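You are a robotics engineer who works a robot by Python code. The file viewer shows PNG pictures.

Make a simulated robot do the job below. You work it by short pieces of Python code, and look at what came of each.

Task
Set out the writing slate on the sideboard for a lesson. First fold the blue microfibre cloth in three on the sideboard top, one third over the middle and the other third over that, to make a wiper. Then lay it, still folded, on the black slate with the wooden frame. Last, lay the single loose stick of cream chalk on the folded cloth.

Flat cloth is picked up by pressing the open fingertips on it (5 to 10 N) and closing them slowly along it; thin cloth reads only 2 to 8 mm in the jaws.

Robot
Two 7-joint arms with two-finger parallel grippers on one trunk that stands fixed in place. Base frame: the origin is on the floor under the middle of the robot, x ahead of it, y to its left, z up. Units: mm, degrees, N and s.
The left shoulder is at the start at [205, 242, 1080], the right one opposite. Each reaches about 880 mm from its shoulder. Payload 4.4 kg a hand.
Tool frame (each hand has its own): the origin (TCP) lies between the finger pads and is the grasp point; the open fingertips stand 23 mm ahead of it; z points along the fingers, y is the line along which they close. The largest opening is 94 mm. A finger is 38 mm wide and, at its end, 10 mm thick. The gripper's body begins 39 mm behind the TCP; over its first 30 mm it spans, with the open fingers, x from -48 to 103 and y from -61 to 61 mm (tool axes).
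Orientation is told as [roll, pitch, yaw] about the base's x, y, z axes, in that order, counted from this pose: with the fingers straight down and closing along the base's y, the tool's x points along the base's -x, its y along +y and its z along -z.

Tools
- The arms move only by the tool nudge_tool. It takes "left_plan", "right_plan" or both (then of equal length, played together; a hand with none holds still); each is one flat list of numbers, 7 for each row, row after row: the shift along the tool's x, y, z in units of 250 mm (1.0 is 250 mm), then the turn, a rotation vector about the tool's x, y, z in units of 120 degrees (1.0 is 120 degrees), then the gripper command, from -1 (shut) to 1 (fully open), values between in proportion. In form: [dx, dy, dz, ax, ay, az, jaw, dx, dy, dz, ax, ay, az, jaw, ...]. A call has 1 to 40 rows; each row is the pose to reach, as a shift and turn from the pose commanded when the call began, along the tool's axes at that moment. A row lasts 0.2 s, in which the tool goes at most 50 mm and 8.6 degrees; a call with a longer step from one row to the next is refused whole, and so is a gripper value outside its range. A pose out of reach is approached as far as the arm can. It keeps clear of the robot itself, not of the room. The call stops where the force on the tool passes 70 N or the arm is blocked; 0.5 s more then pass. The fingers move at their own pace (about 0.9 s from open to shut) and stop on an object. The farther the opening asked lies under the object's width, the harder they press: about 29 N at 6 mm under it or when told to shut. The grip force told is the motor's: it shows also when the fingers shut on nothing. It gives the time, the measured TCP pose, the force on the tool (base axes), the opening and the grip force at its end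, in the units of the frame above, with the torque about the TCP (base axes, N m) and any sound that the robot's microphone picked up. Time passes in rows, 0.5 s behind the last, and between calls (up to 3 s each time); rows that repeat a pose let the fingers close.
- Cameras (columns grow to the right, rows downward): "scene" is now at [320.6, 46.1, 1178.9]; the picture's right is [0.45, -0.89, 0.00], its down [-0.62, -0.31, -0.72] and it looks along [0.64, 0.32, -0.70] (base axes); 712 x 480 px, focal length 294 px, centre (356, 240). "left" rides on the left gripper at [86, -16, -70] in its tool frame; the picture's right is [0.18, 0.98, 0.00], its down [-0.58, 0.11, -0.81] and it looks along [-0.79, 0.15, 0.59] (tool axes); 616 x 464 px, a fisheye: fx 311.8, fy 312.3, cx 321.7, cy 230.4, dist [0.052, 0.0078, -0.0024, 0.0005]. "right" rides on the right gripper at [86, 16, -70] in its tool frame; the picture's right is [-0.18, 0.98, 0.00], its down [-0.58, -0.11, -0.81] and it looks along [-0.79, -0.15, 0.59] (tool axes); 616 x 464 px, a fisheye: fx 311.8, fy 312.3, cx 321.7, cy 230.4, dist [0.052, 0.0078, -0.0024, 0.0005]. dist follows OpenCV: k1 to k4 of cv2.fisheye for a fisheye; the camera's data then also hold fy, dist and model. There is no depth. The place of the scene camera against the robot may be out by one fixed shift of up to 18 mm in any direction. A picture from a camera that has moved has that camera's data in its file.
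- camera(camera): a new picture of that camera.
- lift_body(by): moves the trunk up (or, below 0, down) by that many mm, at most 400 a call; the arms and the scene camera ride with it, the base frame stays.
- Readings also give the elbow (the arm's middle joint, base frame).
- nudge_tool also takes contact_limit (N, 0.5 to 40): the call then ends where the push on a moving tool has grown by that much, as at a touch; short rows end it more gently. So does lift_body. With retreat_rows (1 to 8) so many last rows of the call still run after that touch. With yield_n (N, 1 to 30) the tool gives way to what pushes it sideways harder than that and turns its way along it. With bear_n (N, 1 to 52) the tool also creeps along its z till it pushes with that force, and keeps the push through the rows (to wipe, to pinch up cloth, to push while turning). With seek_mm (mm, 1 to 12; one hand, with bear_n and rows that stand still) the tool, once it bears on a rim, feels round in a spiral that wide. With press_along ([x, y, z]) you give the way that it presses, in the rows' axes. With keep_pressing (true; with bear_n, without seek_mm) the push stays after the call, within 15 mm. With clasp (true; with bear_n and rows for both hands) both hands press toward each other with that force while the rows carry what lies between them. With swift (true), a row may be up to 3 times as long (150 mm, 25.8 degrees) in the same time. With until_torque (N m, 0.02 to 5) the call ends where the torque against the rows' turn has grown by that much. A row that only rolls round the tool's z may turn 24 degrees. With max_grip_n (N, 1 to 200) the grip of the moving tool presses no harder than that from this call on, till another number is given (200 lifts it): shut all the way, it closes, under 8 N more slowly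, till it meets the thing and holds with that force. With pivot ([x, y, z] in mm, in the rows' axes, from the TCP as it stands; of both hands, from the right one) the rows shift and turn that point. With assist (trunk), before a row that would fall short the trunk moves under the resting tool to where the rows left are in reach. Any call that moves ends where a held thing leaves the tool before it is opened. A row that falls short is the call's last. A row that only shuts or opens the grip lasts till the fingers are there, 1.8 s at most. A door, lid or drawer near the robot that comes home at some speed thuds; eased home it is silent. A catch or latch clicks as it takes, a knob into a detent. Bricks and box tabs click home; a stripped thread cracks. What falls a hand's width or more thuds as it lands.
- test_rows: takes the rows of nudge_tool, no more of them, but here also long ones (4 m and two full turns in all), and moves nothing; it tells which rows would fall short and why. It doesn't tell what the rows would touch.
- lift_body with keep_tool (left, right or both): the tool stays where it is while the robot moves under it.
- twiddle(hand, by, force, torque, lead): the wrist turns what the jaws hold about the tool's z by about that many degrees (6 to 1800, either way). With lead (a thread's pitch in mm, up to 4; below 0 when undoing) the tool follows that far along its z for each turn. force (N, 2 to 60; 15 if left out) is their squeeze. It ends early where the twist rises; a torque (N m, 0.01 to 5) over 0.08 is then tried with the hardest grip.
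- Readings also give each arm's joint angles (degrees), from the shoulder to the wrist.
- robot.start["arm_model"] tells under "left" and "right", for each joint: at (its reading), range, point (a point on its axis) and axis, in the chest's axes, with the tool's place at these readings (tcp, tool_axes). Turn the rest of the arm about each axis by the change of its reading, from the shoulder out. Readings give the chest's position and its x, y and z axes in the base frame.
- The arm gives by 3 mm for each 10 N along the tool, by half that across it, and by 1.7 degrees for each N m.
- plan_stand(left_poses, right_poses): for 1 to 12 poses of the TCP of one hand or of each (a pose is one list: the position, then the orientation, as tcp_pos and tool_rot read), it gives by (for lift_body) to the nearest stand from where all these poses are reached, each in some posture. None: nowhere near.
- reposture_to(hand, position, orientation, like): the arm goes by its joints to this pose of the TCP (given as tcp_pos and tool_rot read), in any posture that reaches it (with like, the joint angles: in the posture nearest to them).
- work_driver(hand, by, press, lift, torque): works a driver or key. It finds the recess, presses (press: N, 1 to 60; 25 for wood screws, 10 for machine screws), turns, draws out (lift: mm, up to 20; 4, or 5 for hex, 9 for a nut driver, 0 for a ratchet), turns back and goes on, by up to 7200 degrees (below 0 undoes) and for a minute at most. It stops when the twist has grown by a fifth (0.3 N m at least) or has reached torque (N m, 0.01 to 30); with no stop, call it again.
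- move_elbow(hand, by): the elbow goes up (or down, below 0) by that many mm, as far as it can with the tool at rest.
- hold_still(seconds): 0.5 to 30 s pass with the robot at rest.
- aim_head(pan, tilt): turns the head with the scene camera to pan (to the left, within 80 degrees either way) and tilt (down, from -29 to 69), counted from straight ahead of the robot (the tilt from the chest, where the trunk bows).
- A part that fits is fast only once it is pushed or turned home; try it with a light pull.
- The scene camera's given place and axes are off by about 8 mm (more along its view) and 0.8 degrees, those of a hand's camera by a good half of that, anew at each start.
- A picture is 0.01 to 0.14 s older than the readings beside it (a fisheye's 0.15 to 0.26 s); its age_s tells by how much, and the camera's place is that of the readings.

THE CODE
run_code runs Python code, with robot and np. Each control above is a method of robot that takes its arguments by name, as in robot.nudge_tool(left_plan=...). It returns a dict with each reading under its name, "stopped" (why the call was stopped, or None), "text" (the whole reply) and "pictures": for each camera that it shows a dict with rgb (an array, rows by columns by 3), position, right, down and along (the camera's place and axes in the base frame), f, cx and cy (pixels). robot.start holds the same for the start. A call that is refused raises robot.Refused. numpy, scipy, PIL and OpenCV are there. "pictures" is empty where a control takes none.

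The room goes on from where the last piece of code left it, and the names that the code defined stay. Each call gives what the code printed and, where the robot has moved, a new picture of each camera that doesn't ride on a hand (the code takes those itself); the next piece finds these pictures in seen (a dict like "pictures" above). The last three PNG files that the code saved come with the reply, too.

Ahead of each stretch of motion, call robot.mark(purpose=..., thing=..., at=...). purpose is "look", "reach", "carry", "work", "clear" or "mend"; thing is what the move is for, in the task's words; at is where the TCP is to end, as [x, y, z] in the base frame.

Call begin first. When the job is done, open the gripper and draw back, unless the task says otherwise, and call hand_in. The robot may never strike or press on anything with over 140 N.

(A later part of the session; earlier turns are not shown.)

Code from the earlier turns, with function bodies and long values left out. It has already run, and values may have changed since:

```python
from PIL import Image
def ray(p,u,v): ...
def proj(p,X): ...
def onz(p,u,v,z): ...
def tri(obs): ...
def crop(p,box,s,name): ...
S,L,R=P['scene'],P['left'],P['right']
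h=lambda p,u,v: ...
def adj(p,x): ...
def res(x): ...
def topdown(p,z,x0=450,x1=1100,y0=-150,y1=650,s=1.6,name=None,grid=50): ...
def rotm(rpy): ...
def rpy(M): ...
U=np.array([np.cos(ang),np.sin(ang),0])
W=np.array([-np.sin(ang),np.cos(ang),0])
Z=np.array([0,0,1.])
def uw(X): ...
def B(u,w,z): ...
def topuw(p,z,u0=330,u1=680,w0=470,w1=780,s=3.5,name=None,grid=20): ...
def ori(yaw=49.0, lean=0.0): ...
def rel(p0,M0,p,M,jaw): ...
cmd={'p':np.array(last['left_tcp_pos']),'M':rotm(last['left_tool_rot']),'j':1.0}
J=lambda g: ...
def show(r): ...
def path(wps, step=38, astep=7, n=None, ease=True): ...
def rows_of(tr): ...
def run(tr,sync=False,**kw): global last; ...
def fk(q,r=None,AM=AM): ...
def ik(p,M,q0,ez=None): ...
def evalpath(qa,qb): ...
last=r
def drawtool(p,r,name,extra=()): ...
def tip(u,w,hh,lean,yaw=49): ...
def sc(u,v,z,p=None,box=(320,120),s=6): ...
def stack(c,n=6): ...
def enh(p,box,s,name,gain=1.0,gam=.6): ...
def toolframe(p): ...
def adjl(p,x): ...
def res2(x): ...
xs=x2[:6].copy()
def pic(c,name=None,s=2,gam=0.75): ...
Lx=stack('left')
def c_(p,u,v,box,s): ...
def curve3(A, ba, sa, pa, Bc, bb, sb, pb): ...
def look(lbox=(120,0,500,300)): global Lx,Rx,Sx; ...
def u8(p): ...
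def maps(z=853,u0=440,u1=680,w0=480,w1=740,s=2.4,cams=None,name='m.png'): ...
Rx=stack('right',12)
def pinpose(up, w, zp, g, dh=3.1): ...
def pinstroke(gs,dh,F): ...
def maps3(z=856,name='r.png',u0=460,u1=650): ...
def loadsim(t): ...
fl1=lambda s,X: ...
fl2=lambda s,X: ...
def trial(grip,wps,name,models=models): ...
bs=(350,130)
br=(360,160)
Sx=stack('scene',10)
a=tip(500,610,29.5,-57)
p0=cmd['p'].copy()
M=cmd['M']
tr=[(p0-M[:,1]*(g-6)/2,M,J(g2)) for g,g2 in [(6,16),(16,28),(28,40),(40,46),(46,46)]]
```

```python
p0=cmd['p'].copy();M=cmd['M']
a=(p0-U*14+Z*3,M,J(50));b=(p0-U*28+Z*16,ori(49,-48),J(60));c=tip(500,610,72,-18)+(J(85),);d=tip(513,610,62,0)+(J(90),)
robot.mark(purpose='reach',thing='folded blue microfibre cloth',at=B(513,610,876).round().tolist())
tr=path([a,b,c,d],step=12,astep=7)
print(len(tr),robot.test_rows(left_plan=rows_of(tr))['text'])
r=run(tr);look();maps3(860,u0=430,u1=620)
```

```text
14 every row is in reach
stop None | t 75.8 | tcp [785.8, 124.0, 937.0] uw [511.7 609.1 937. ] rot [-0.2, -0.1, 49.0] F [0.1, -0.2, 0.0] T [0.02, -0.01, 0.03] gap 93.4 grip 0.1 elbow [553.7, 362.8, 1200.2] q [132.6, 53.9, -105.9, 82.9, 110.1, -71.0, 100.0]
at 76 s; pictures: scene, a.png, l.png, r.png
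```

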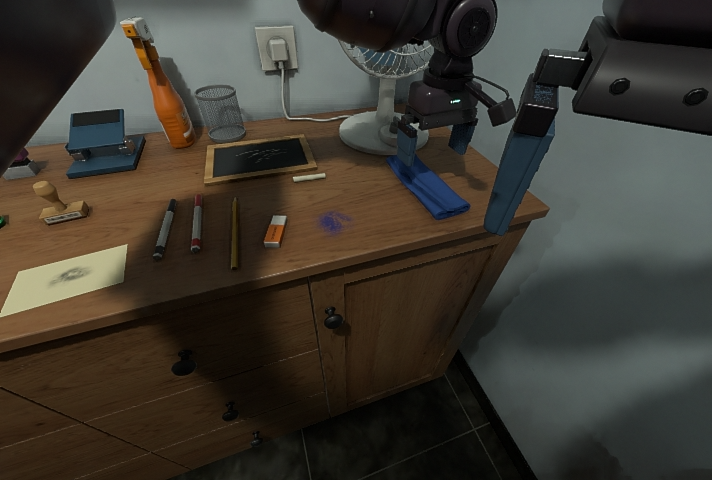

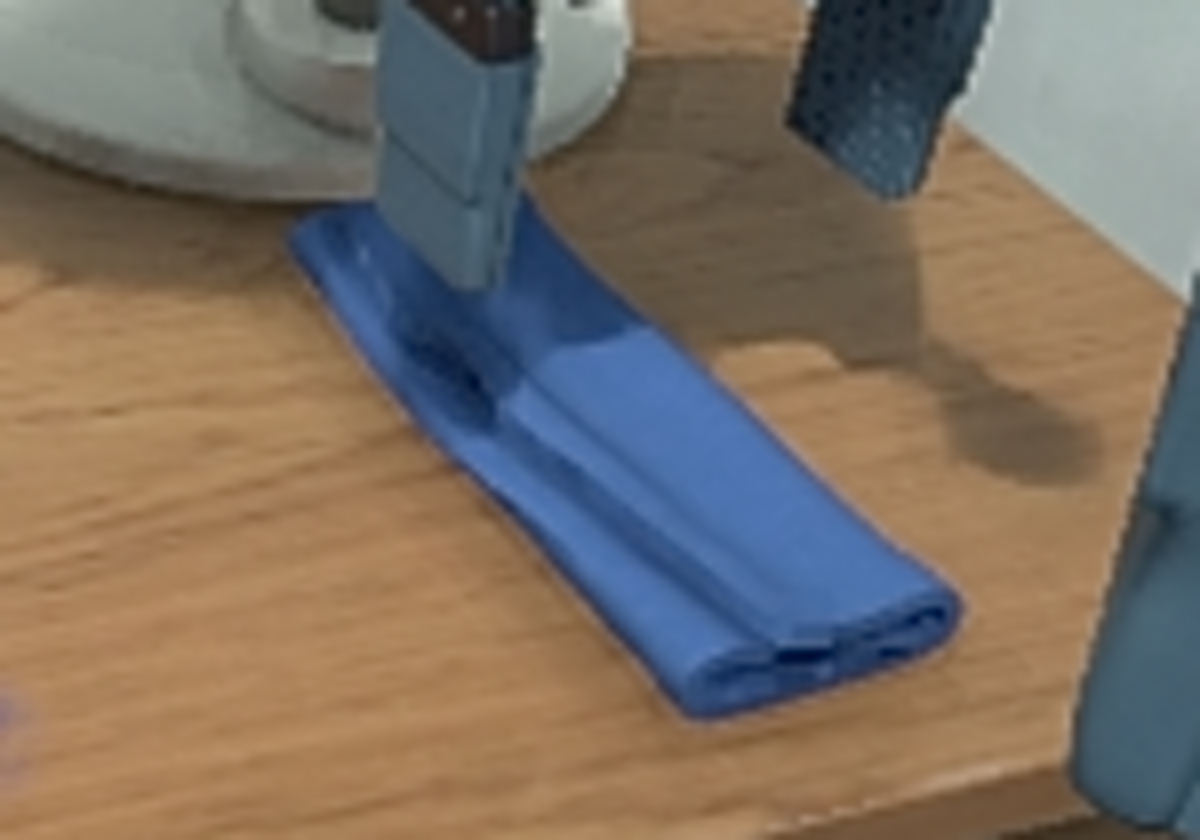

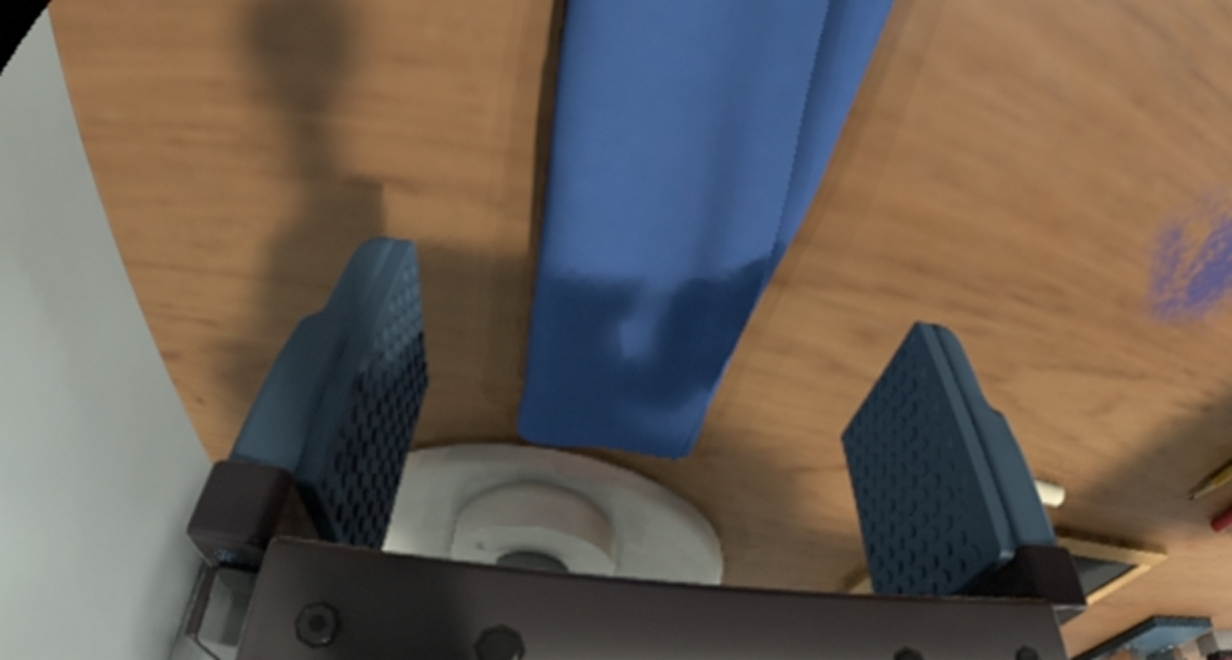

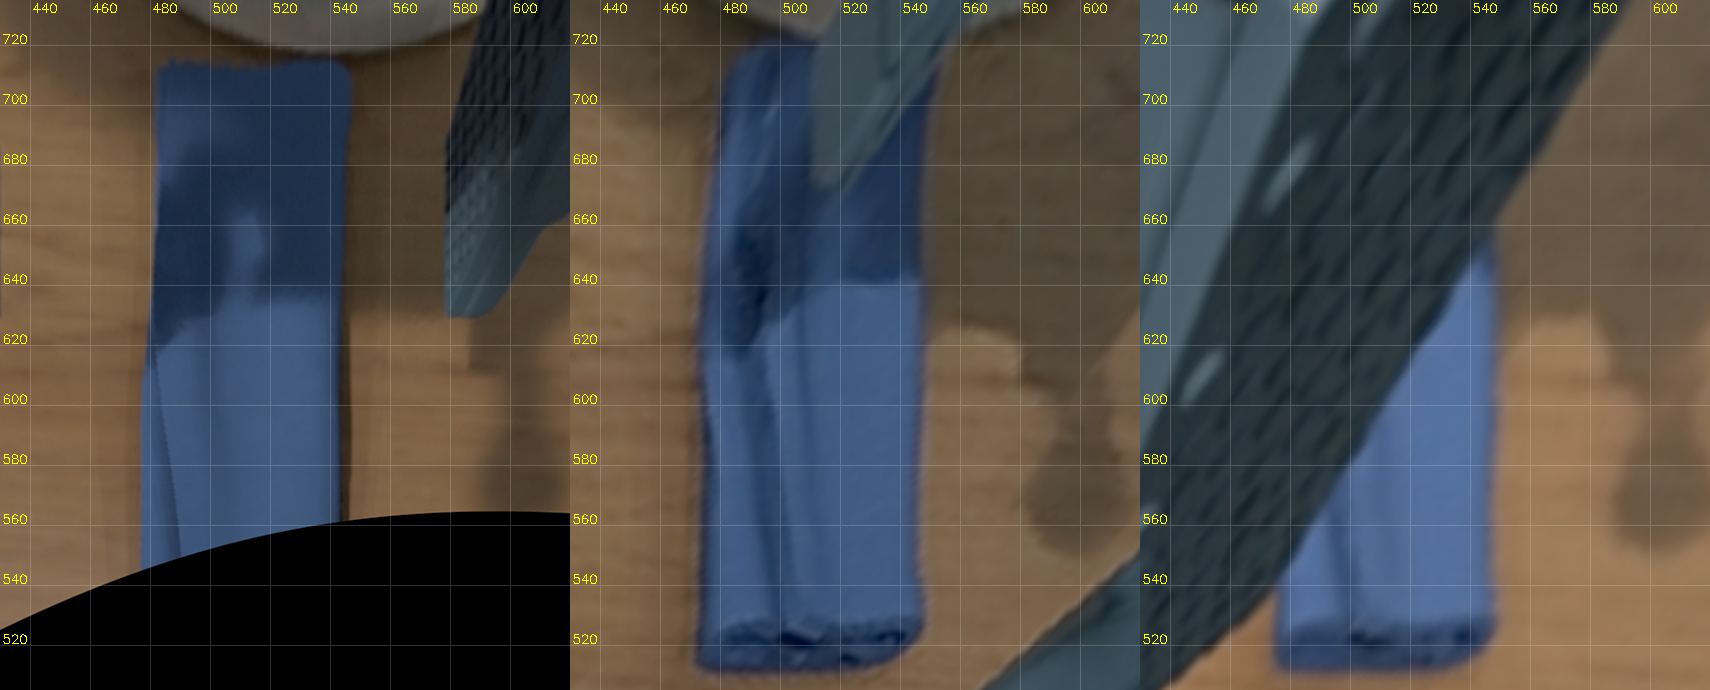

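```python
robot.mark(purpose='reach',thing='folded blue microfibre cloth',at=B(511,612,875).round().tolist())
r=run(path([tip(511,612,9,0)+(J(84),)],n=5))
r=run([tip(511,612,hh,0)+(J(84),) for hh in (6,3,0,-3)],contact_limit=2.5)
p0=cmd['p'].copy()+Z*1.0
r=run([(p0,ori(),J(g)) for g in (76,69,63,58,53,48,44,44)]);look()
```

```text
stop None | t 77.8 | tcp [786.5, 128.1, 883.6] uw [509.5 612.7 883.6] rot [-0.3, -0.1, 48.9] F [-0.7, -0.3, -0.3] T [-0.03, 0.02, -0.01] gap 84.5 grip 0.0 elbow [562.5, 356.7, 1172.8] q [128.7, 52.3, -107.8, 82.2, 108.0, -66.3, 100.2]
clock: 79.3
stop stopped in row 4 (left hand): the force on the tool changed by as much as was asked; the commanded pose now lies on the row's line, as far along as the tool got | t 79.3 | tcp [787.3, 128.1, 873.2] uw [510.1 613.2 873.2] rot [-0.2, -0.1, 48.9] F [1.0, -0.2, 0.6] T [0.02, 0.02, -0.02] gap 84.2 grip 0.1 elbow [563.3, 356.0, 1169.2] q [127.8, 51.8, -107.7, 81.9, 107.4, -65.7, 100.3]
stop None | t 87.0 | tcp [789.1, 126.5, 874.4] uw [512.5 613.2 874.4] rot [-0.2, -0.1, 48.9] F [0.5, -0.4, 0.0] T [0.0, 0.0, 0.02] gap 43.1 grip 0.7 elbow [566.3, 359.4, 1168.3] q [127.8, 51.9, -107.6, 82.0, 107.4, -65.7, 100.3]
at 87 s; pictures: scene, a.png, l.png, r.png
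```

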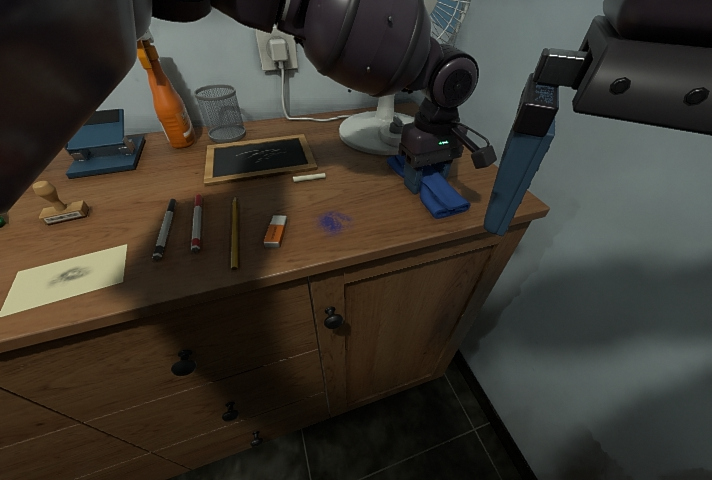

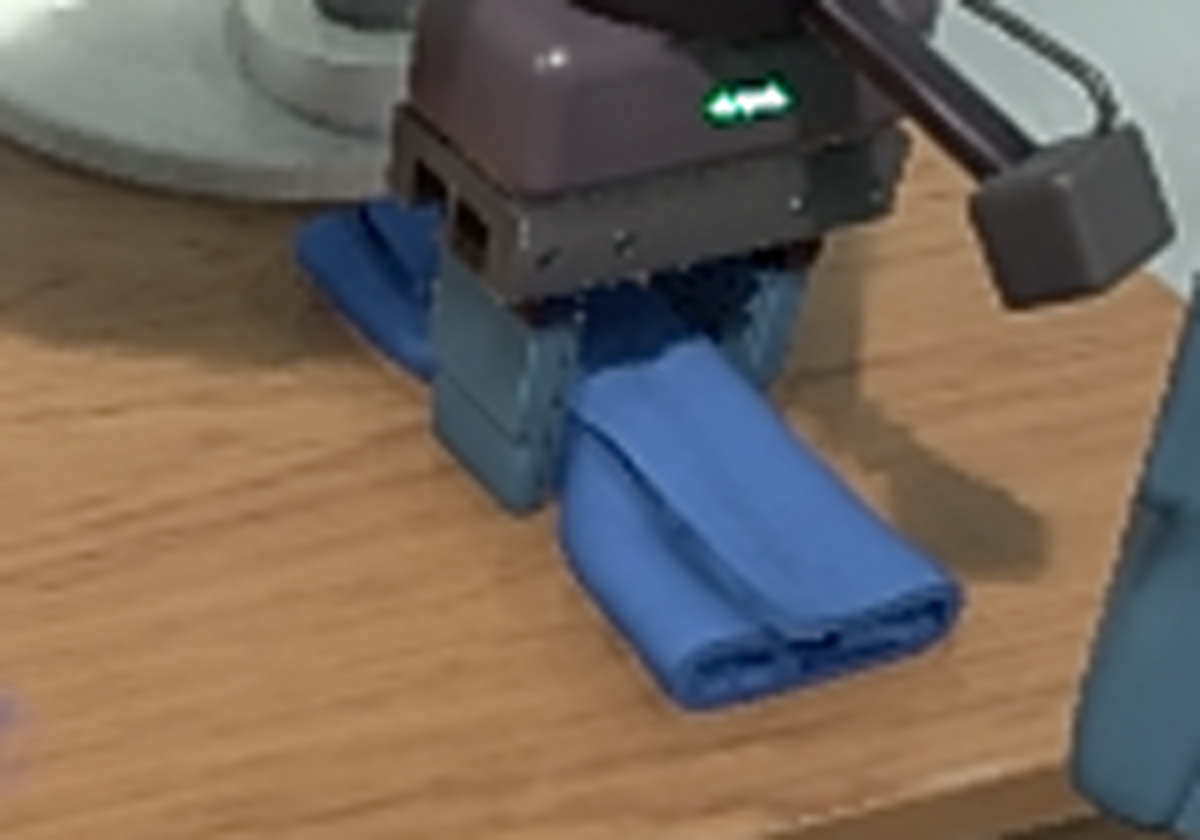

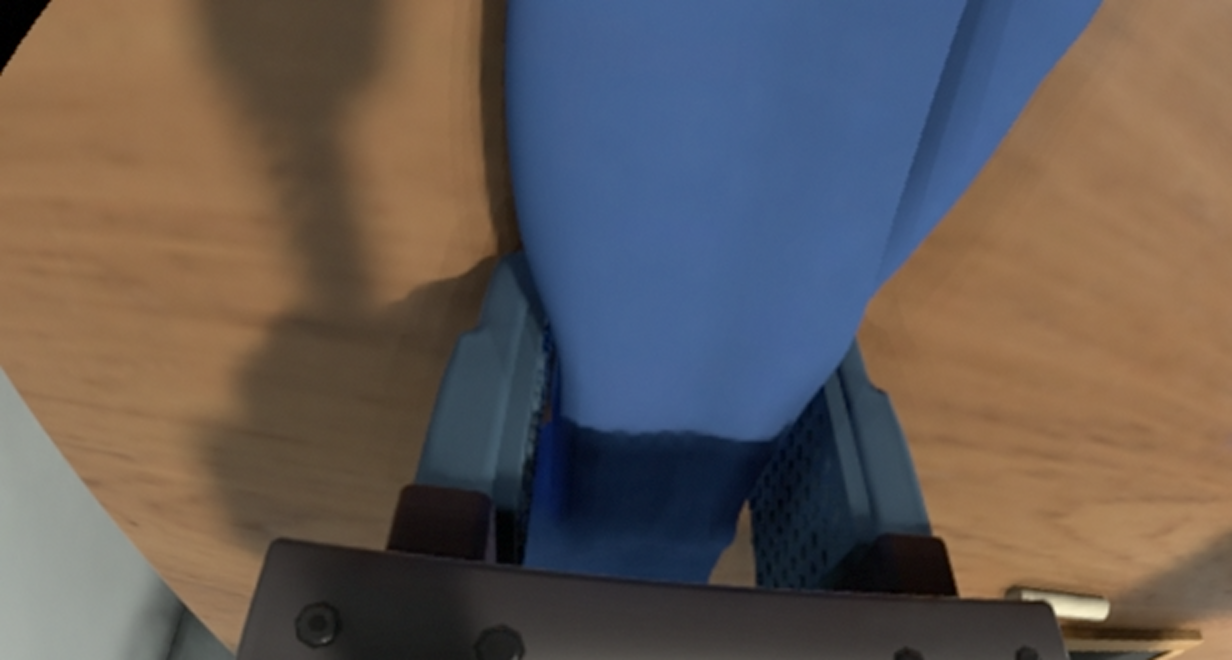

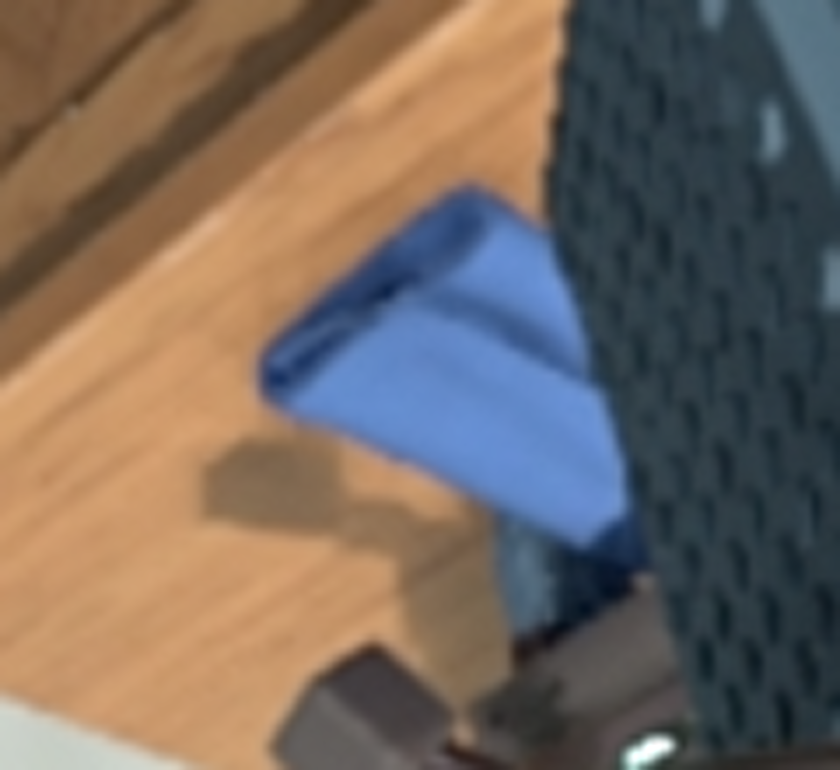

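```python
S2=adj(S,xs)
def onw(p,u,v,w):
    o,d=ray(p,u,v);return uw(o+d*(w-o@W)/(d@W))
for w in(770,820,860):print(w,[onw(S2,u/2,v/2,w) for u,v in[(780,157),(829,3),(660,20),(938,0)]])
SC=np.array([726.8,457.9,0]);print(uw(SC))
up=(B(508,608,918),ori(),J(44))
wps=[up,(B(430,625,945),ori(20),J(44)),(B(310,730,945),ori(-28),J(44)),(SC+Z*915,ori(-47.2),J(44))]
tr=path(wps,step=28,astep=6)
print(len(tr),robot.test_rows(left_plan=rows_of(tr))['text'])
q=np.array(last['left_joint angles'])
for p,M,j in tr[::4]+[tr[-1]]:
    q,e,el=ik(p,M,q);print(uw(p),q,round(e,1),el)
robot.mark(purpose='carry',thing='folded blue microfibre cloth',at=(SC+Z*880).round().tolist())
r=run(path([(B(510,611,905),ori(),J(44))],n=5));look()
```

```text
770 [array([510. , 770. , 991.7]), array([ 543.6,  770. , 1103.8]), array([ 396.5,  770. , 1097.5]), array([ 654. ,  770. , 1103.1])]
820 [array([537.5, 820. , 975.8]), array([ 574.2,  820. , 1098.4]), array([ 413.4,  820. , 1091.5]), array([ 695. ,  820. , 1097.6])]
860 [array([559.5, 860. , 963.1]), array([ 598.8,  860. , 1094.1]), array([ 427. ,  860. , 1086.7]), array([ 727.7,  860. , 1093.3])]
[248.1 822.4   0. ]
26 every row is in reach
[510.5 611.8 885.5] [ 128.7   52.3 -107.3   82.2  108.1  -66.9  100.2] 0.0 [ 561.7  358.9 1173.9]
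[500.5 606.6 926.9] [ 132.1   55.3 -106.1   85.8  109.   -70.2   95.8] 0.0 [ 551.4  371.5 1196.3]
[442.4 618.7 944.2] [ 133.2   64.9 -105.4   96.2  106.8  -71.3   78.4] 0.0 [ 520.2  425.1 1208.6]
[389.  654.5 945. ] [ 132.    73.8 -105.2  100.7  104.9  -72.1   52.8] 0.0 [ 486.1  472.4 1205.7]
[333.4 704.7 945. ] [ 130.2   82.4 -105.1  101.4  103.9  -73.1   23.2] 0.0 [ 446.2  513.3 1200.1]
[285.7 762.  938.5] [ 127.6   88.2 -105.3   97.3  104.   -73.3   -3.6] 0.0 [ 416.5  537.9 1192.5]
[253.1 813.9 918.3] [ 123.8   89.8 -105.7   90.2  105.   -71.5  -23.2] 0.0 [ 408.1  546.3 1182. ]
[248.1 822.4 915. ] [ 123.2   89.9 -105.8   88.9  105.3  -71.2  -26.3] 0.0 [ 407.7  547.  1180.2]
stop None | t 88.3 | tcp [784.9, 124.9, 903.7] uw [510.4 609.2 903.7] rot [-0.3, -0.1, 49.1] F [0.4, 0.0, -0.5] T [-0.03, 0.02, -0.01] gap 43.1 grip 0.4 elbow [558.8, 360.2, 1183.3] q [129.9, 53.1, -106.3, 83.1, 108.1, -68.5, 100.8]
at 88 s; pictures: scene, a.png, l.png, r.png
```

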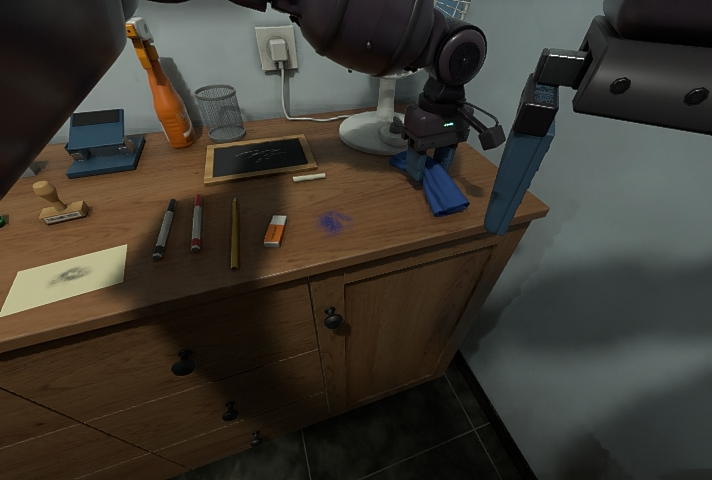

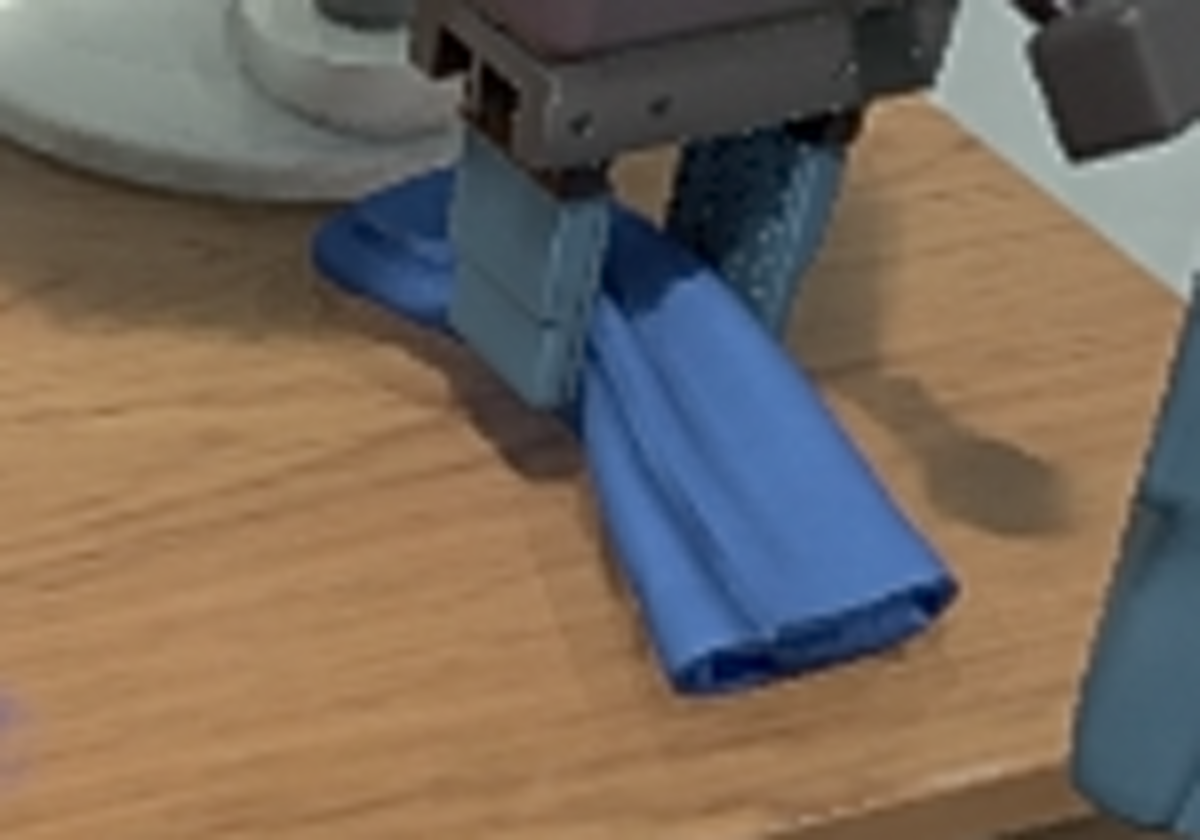

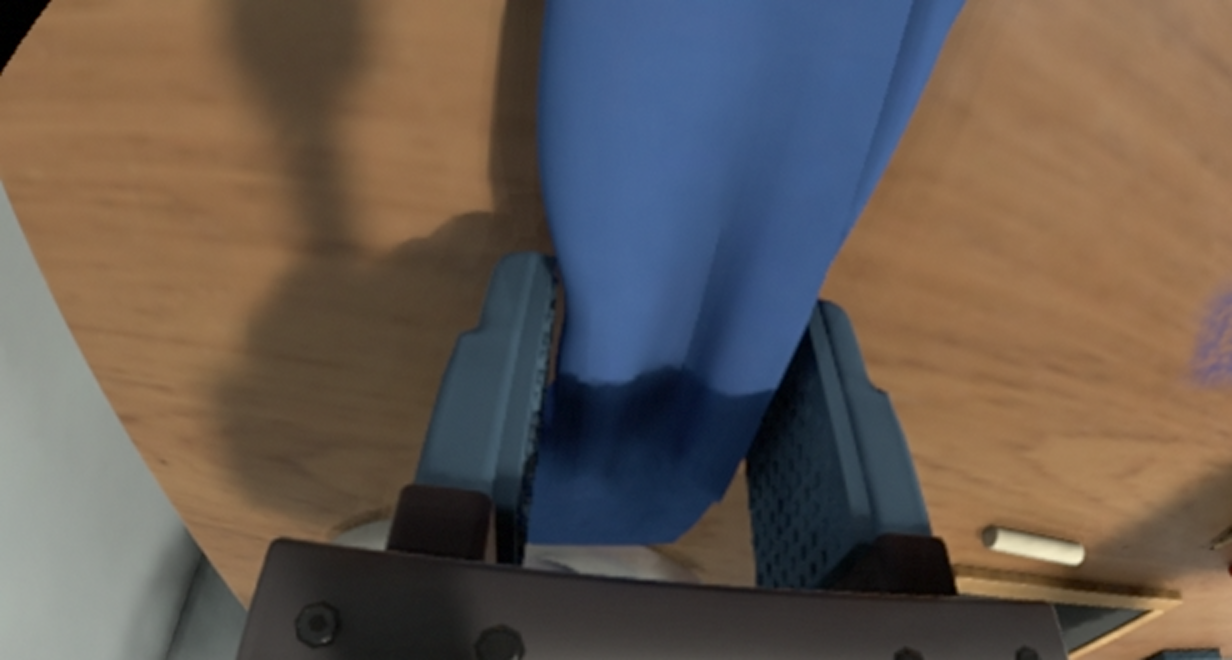

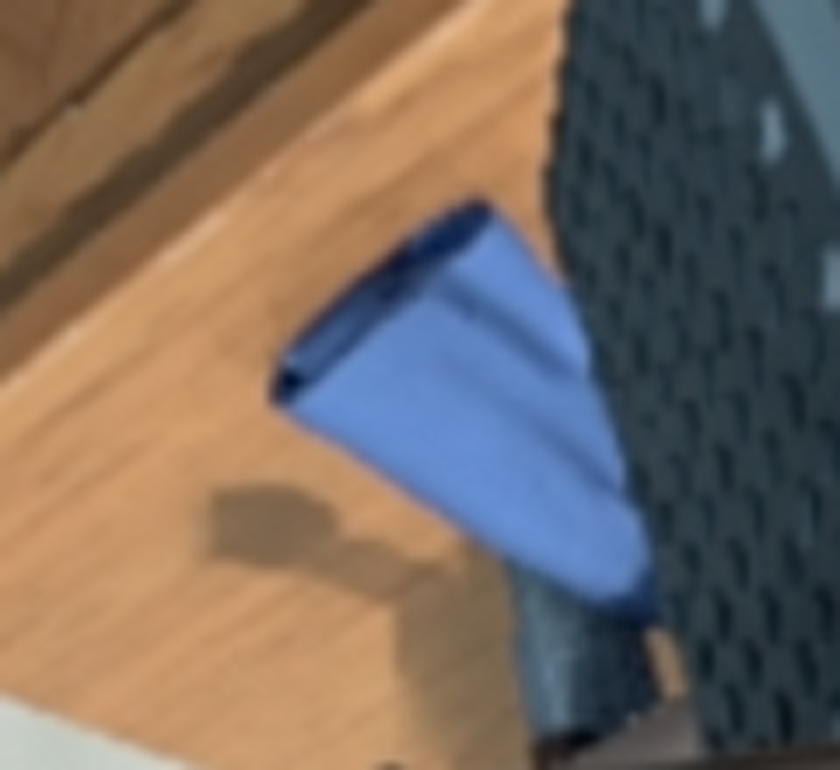

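```python
tr=[(B(510,611,z),ori(),J(g)) for z,g in[(905.5,39),(906,35),(908,35),(914,35),(924,35),(935,35),(943,35),(946,35)]]
r=run(tr);look()
enh(Sx,(350,100,500,235),7,'a.png',1.6,.8)
```

```text
stop None | t 91.6 | tcp [784.6, 125.5, 945.4] uw [509.8 609.5 945.4] rot [-0.3, -0.1, 49.1] F [0.7, -0.6, -1.0] T [0.01, -0.02, -0.01] gap 37.9 grip 0.2 elbow [551.9, 365.3, 1205.2] q [133.4, 54.4, -105.7, 83.4, 110.4, -71.8, 100.2]
at 92 s; pictures: scene, l.png, r.png, a.png
```

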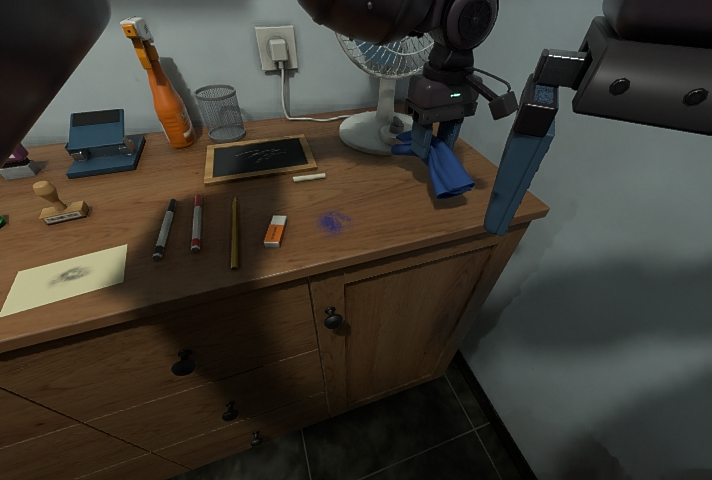

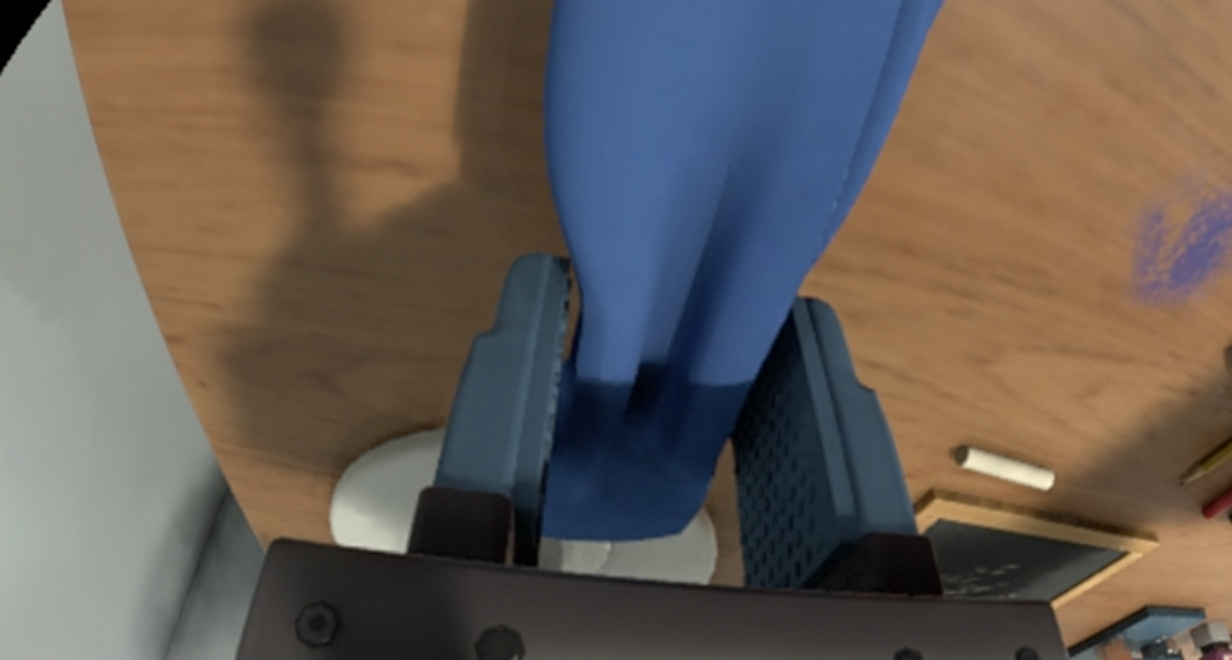

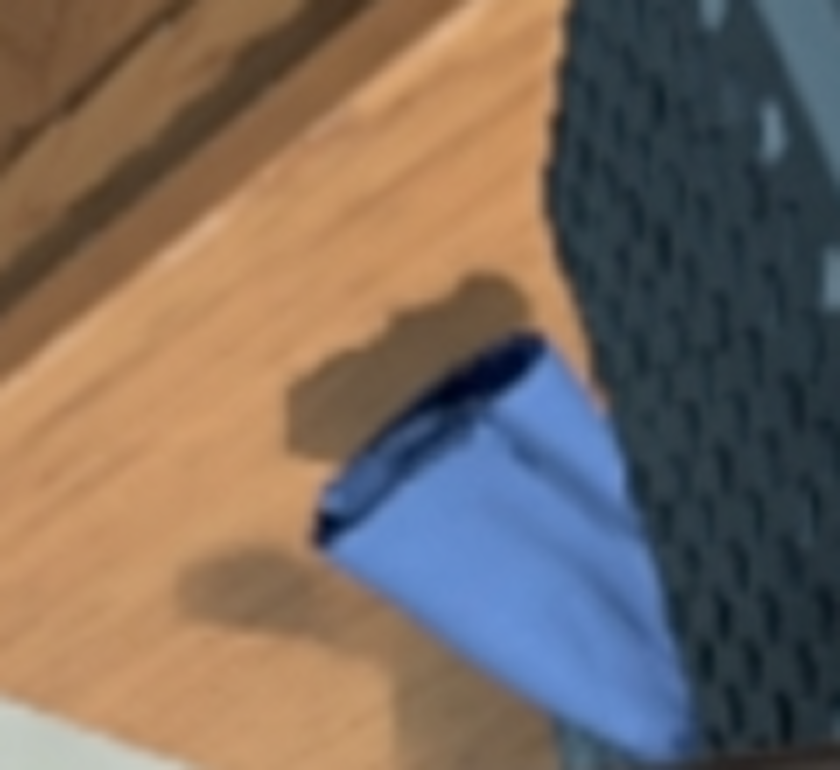

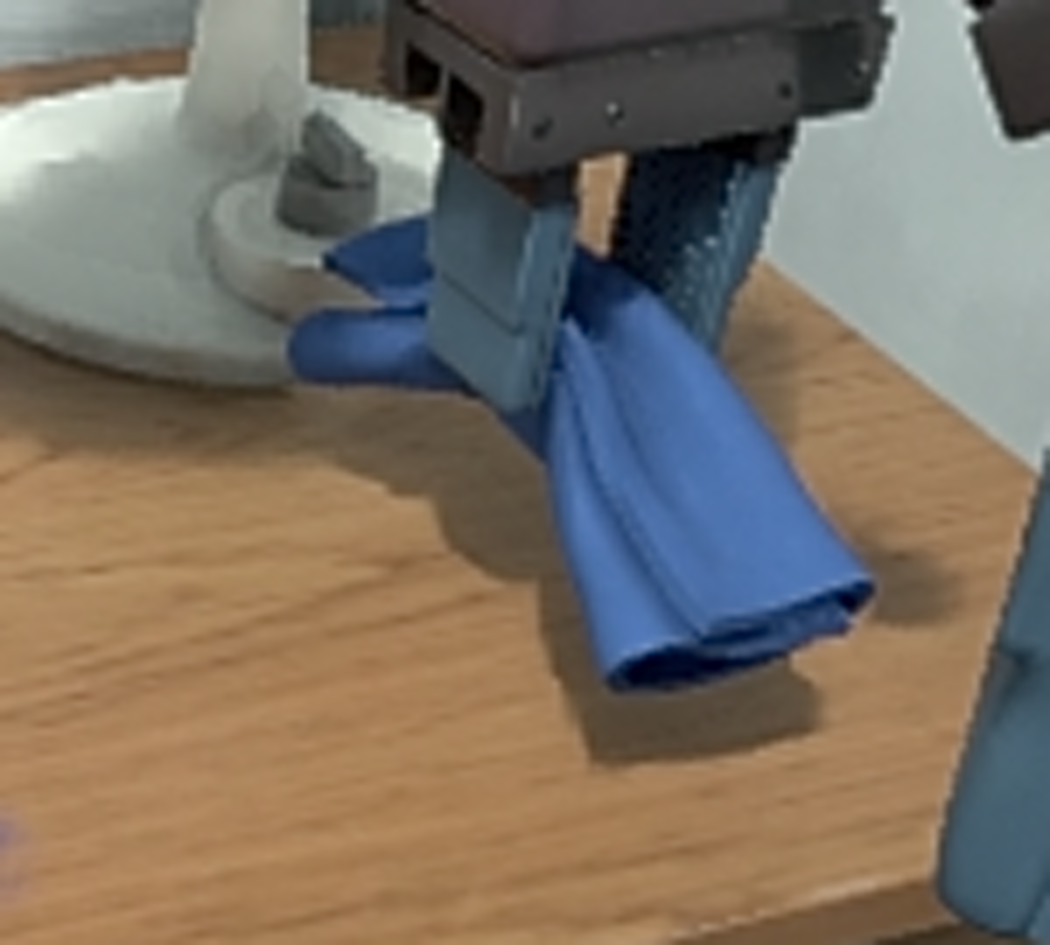

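```python
wps=[(B(425,625,952),ori(18),J(35)),(B(305,730,952),ori(-28),J(35)),(SC+Z*942,ori(-47.2),J(35))]
tr=path(wps,step=26,astep=6)
print(len(tr),robot.test_rows(left_plan=rows_of(tr))['text'])
r=run(tr)
def look2():
    global Lx,Sx,Rx
    Sx=stack('scene',6);enh(Sx,(185,100,345,200),8,'a.png',1.6,.8)
    Lx=stack('left',3);enh(Lx,(0,0,616,330),2,'l.png',1.4,.8)
look2()
```

```text
23 every row is in reach
stop None | t 96.7 | tcp [727.4, 456.1, 941.5] uw [249.7 821.4 941.5] rot [0.0, 0.1, -47.0] F [-0.1, 0.5, -0.1] T [-0.03, 0.03, -0.04] gap 35.0 grip 0.1 elbow [403.0, 548.8, 1185.9] q [124.7, 90.9, -103.4, 89.2, 105.3, -75.1, -25.8]
at 97 s; pictures: scene, a.png, l.png
```

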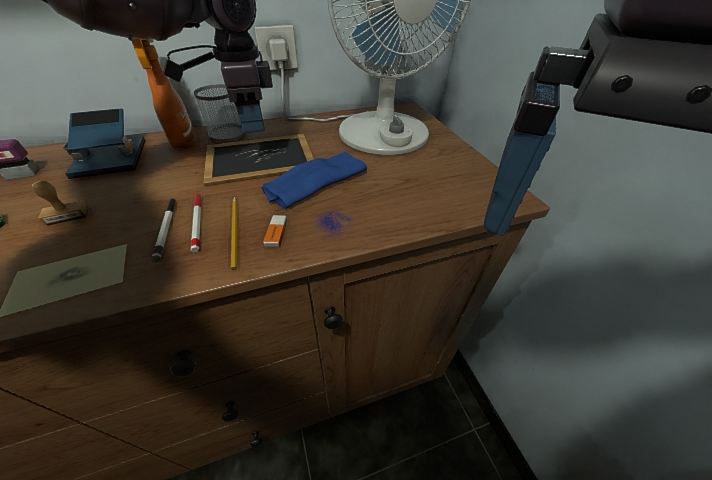

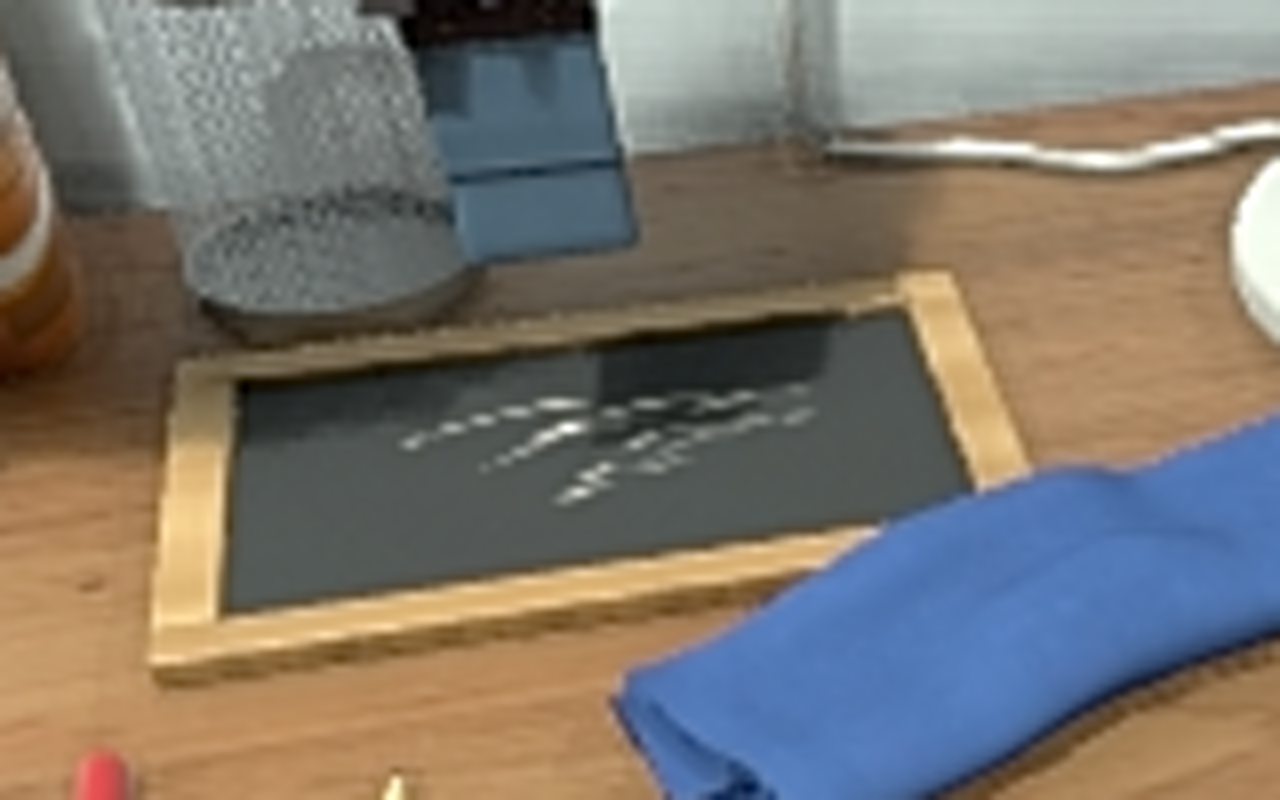

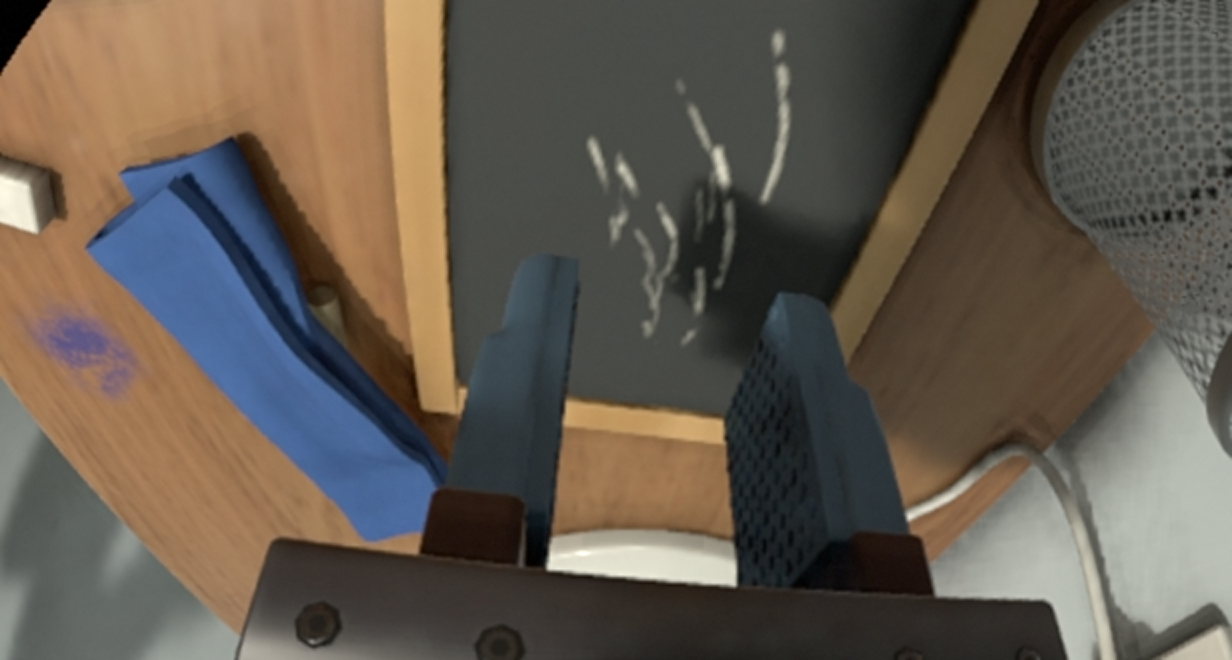

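```python
print(r['text'])
Sx=stack('scene',10);enh(Sx,(250,135,385,220),10,'a.png',1.7,.8)
Lx=stack('left',6);enh(Lx,(20,50,260,290),5,'l.png',1.7,.8)
Rx=stack('right',6)
ims=[topuw(u8(p),z,210,460,590,800,2.4) for p,z in((Sx,862),(Lx,862),(Rx,862))]
Image.fromarray(np.hstack(ims)).save('m.png')
```

```text
clock: 96.7
left_tcp_pos: [727.4, 456.1, 941.5]
left_tool_rot: [0.0, 0.1, -47.0]
left_wrist_force: [-0.1, 0.5, -0.1]
left_torque: [-0.03, 0.03, -0.04]
left_finger_gap: 35.0
left_grasp_force: 0.1
left_joint angles: [124.7, 90.9, -103.4, 89.2, 105.3, -75.1, -25.8]
left_elbow: [403.0, 548.8, 1185.9]
right_tcp_pos: [458.3, -27.7, 1086.7]
right_tool_rot: [0.0, 0.0, 0.1]
right_wrist_force: [0.0, 0.1, 0.0]
right_torque: [-0.01, 0.0, 0.01]
right_finger_gap: 94.1
right_grasp_force: 0.1
right_joint angles: [115.2, 42.7, -43.9, 131.5, -69.5, 112.0, -61.8]
right_elbow: [581.7, -321.7, 1111.3]
left joints allow a turn about the tool's z of: [140.0, -200.0]
trunk travel left (down, up): [-101.0, 288.0]
chest position: [166.7, 0.6, 1090.9]
chest axes: [[0.8524, 0.0001, -0.523], [0.0, 1.0, 0.0001], [0.523, -0.0001, 0.8524]]
head pan, tilt: [26.8, 44.3]
at 97 s; pictures: a.png, l.png, m.png
```

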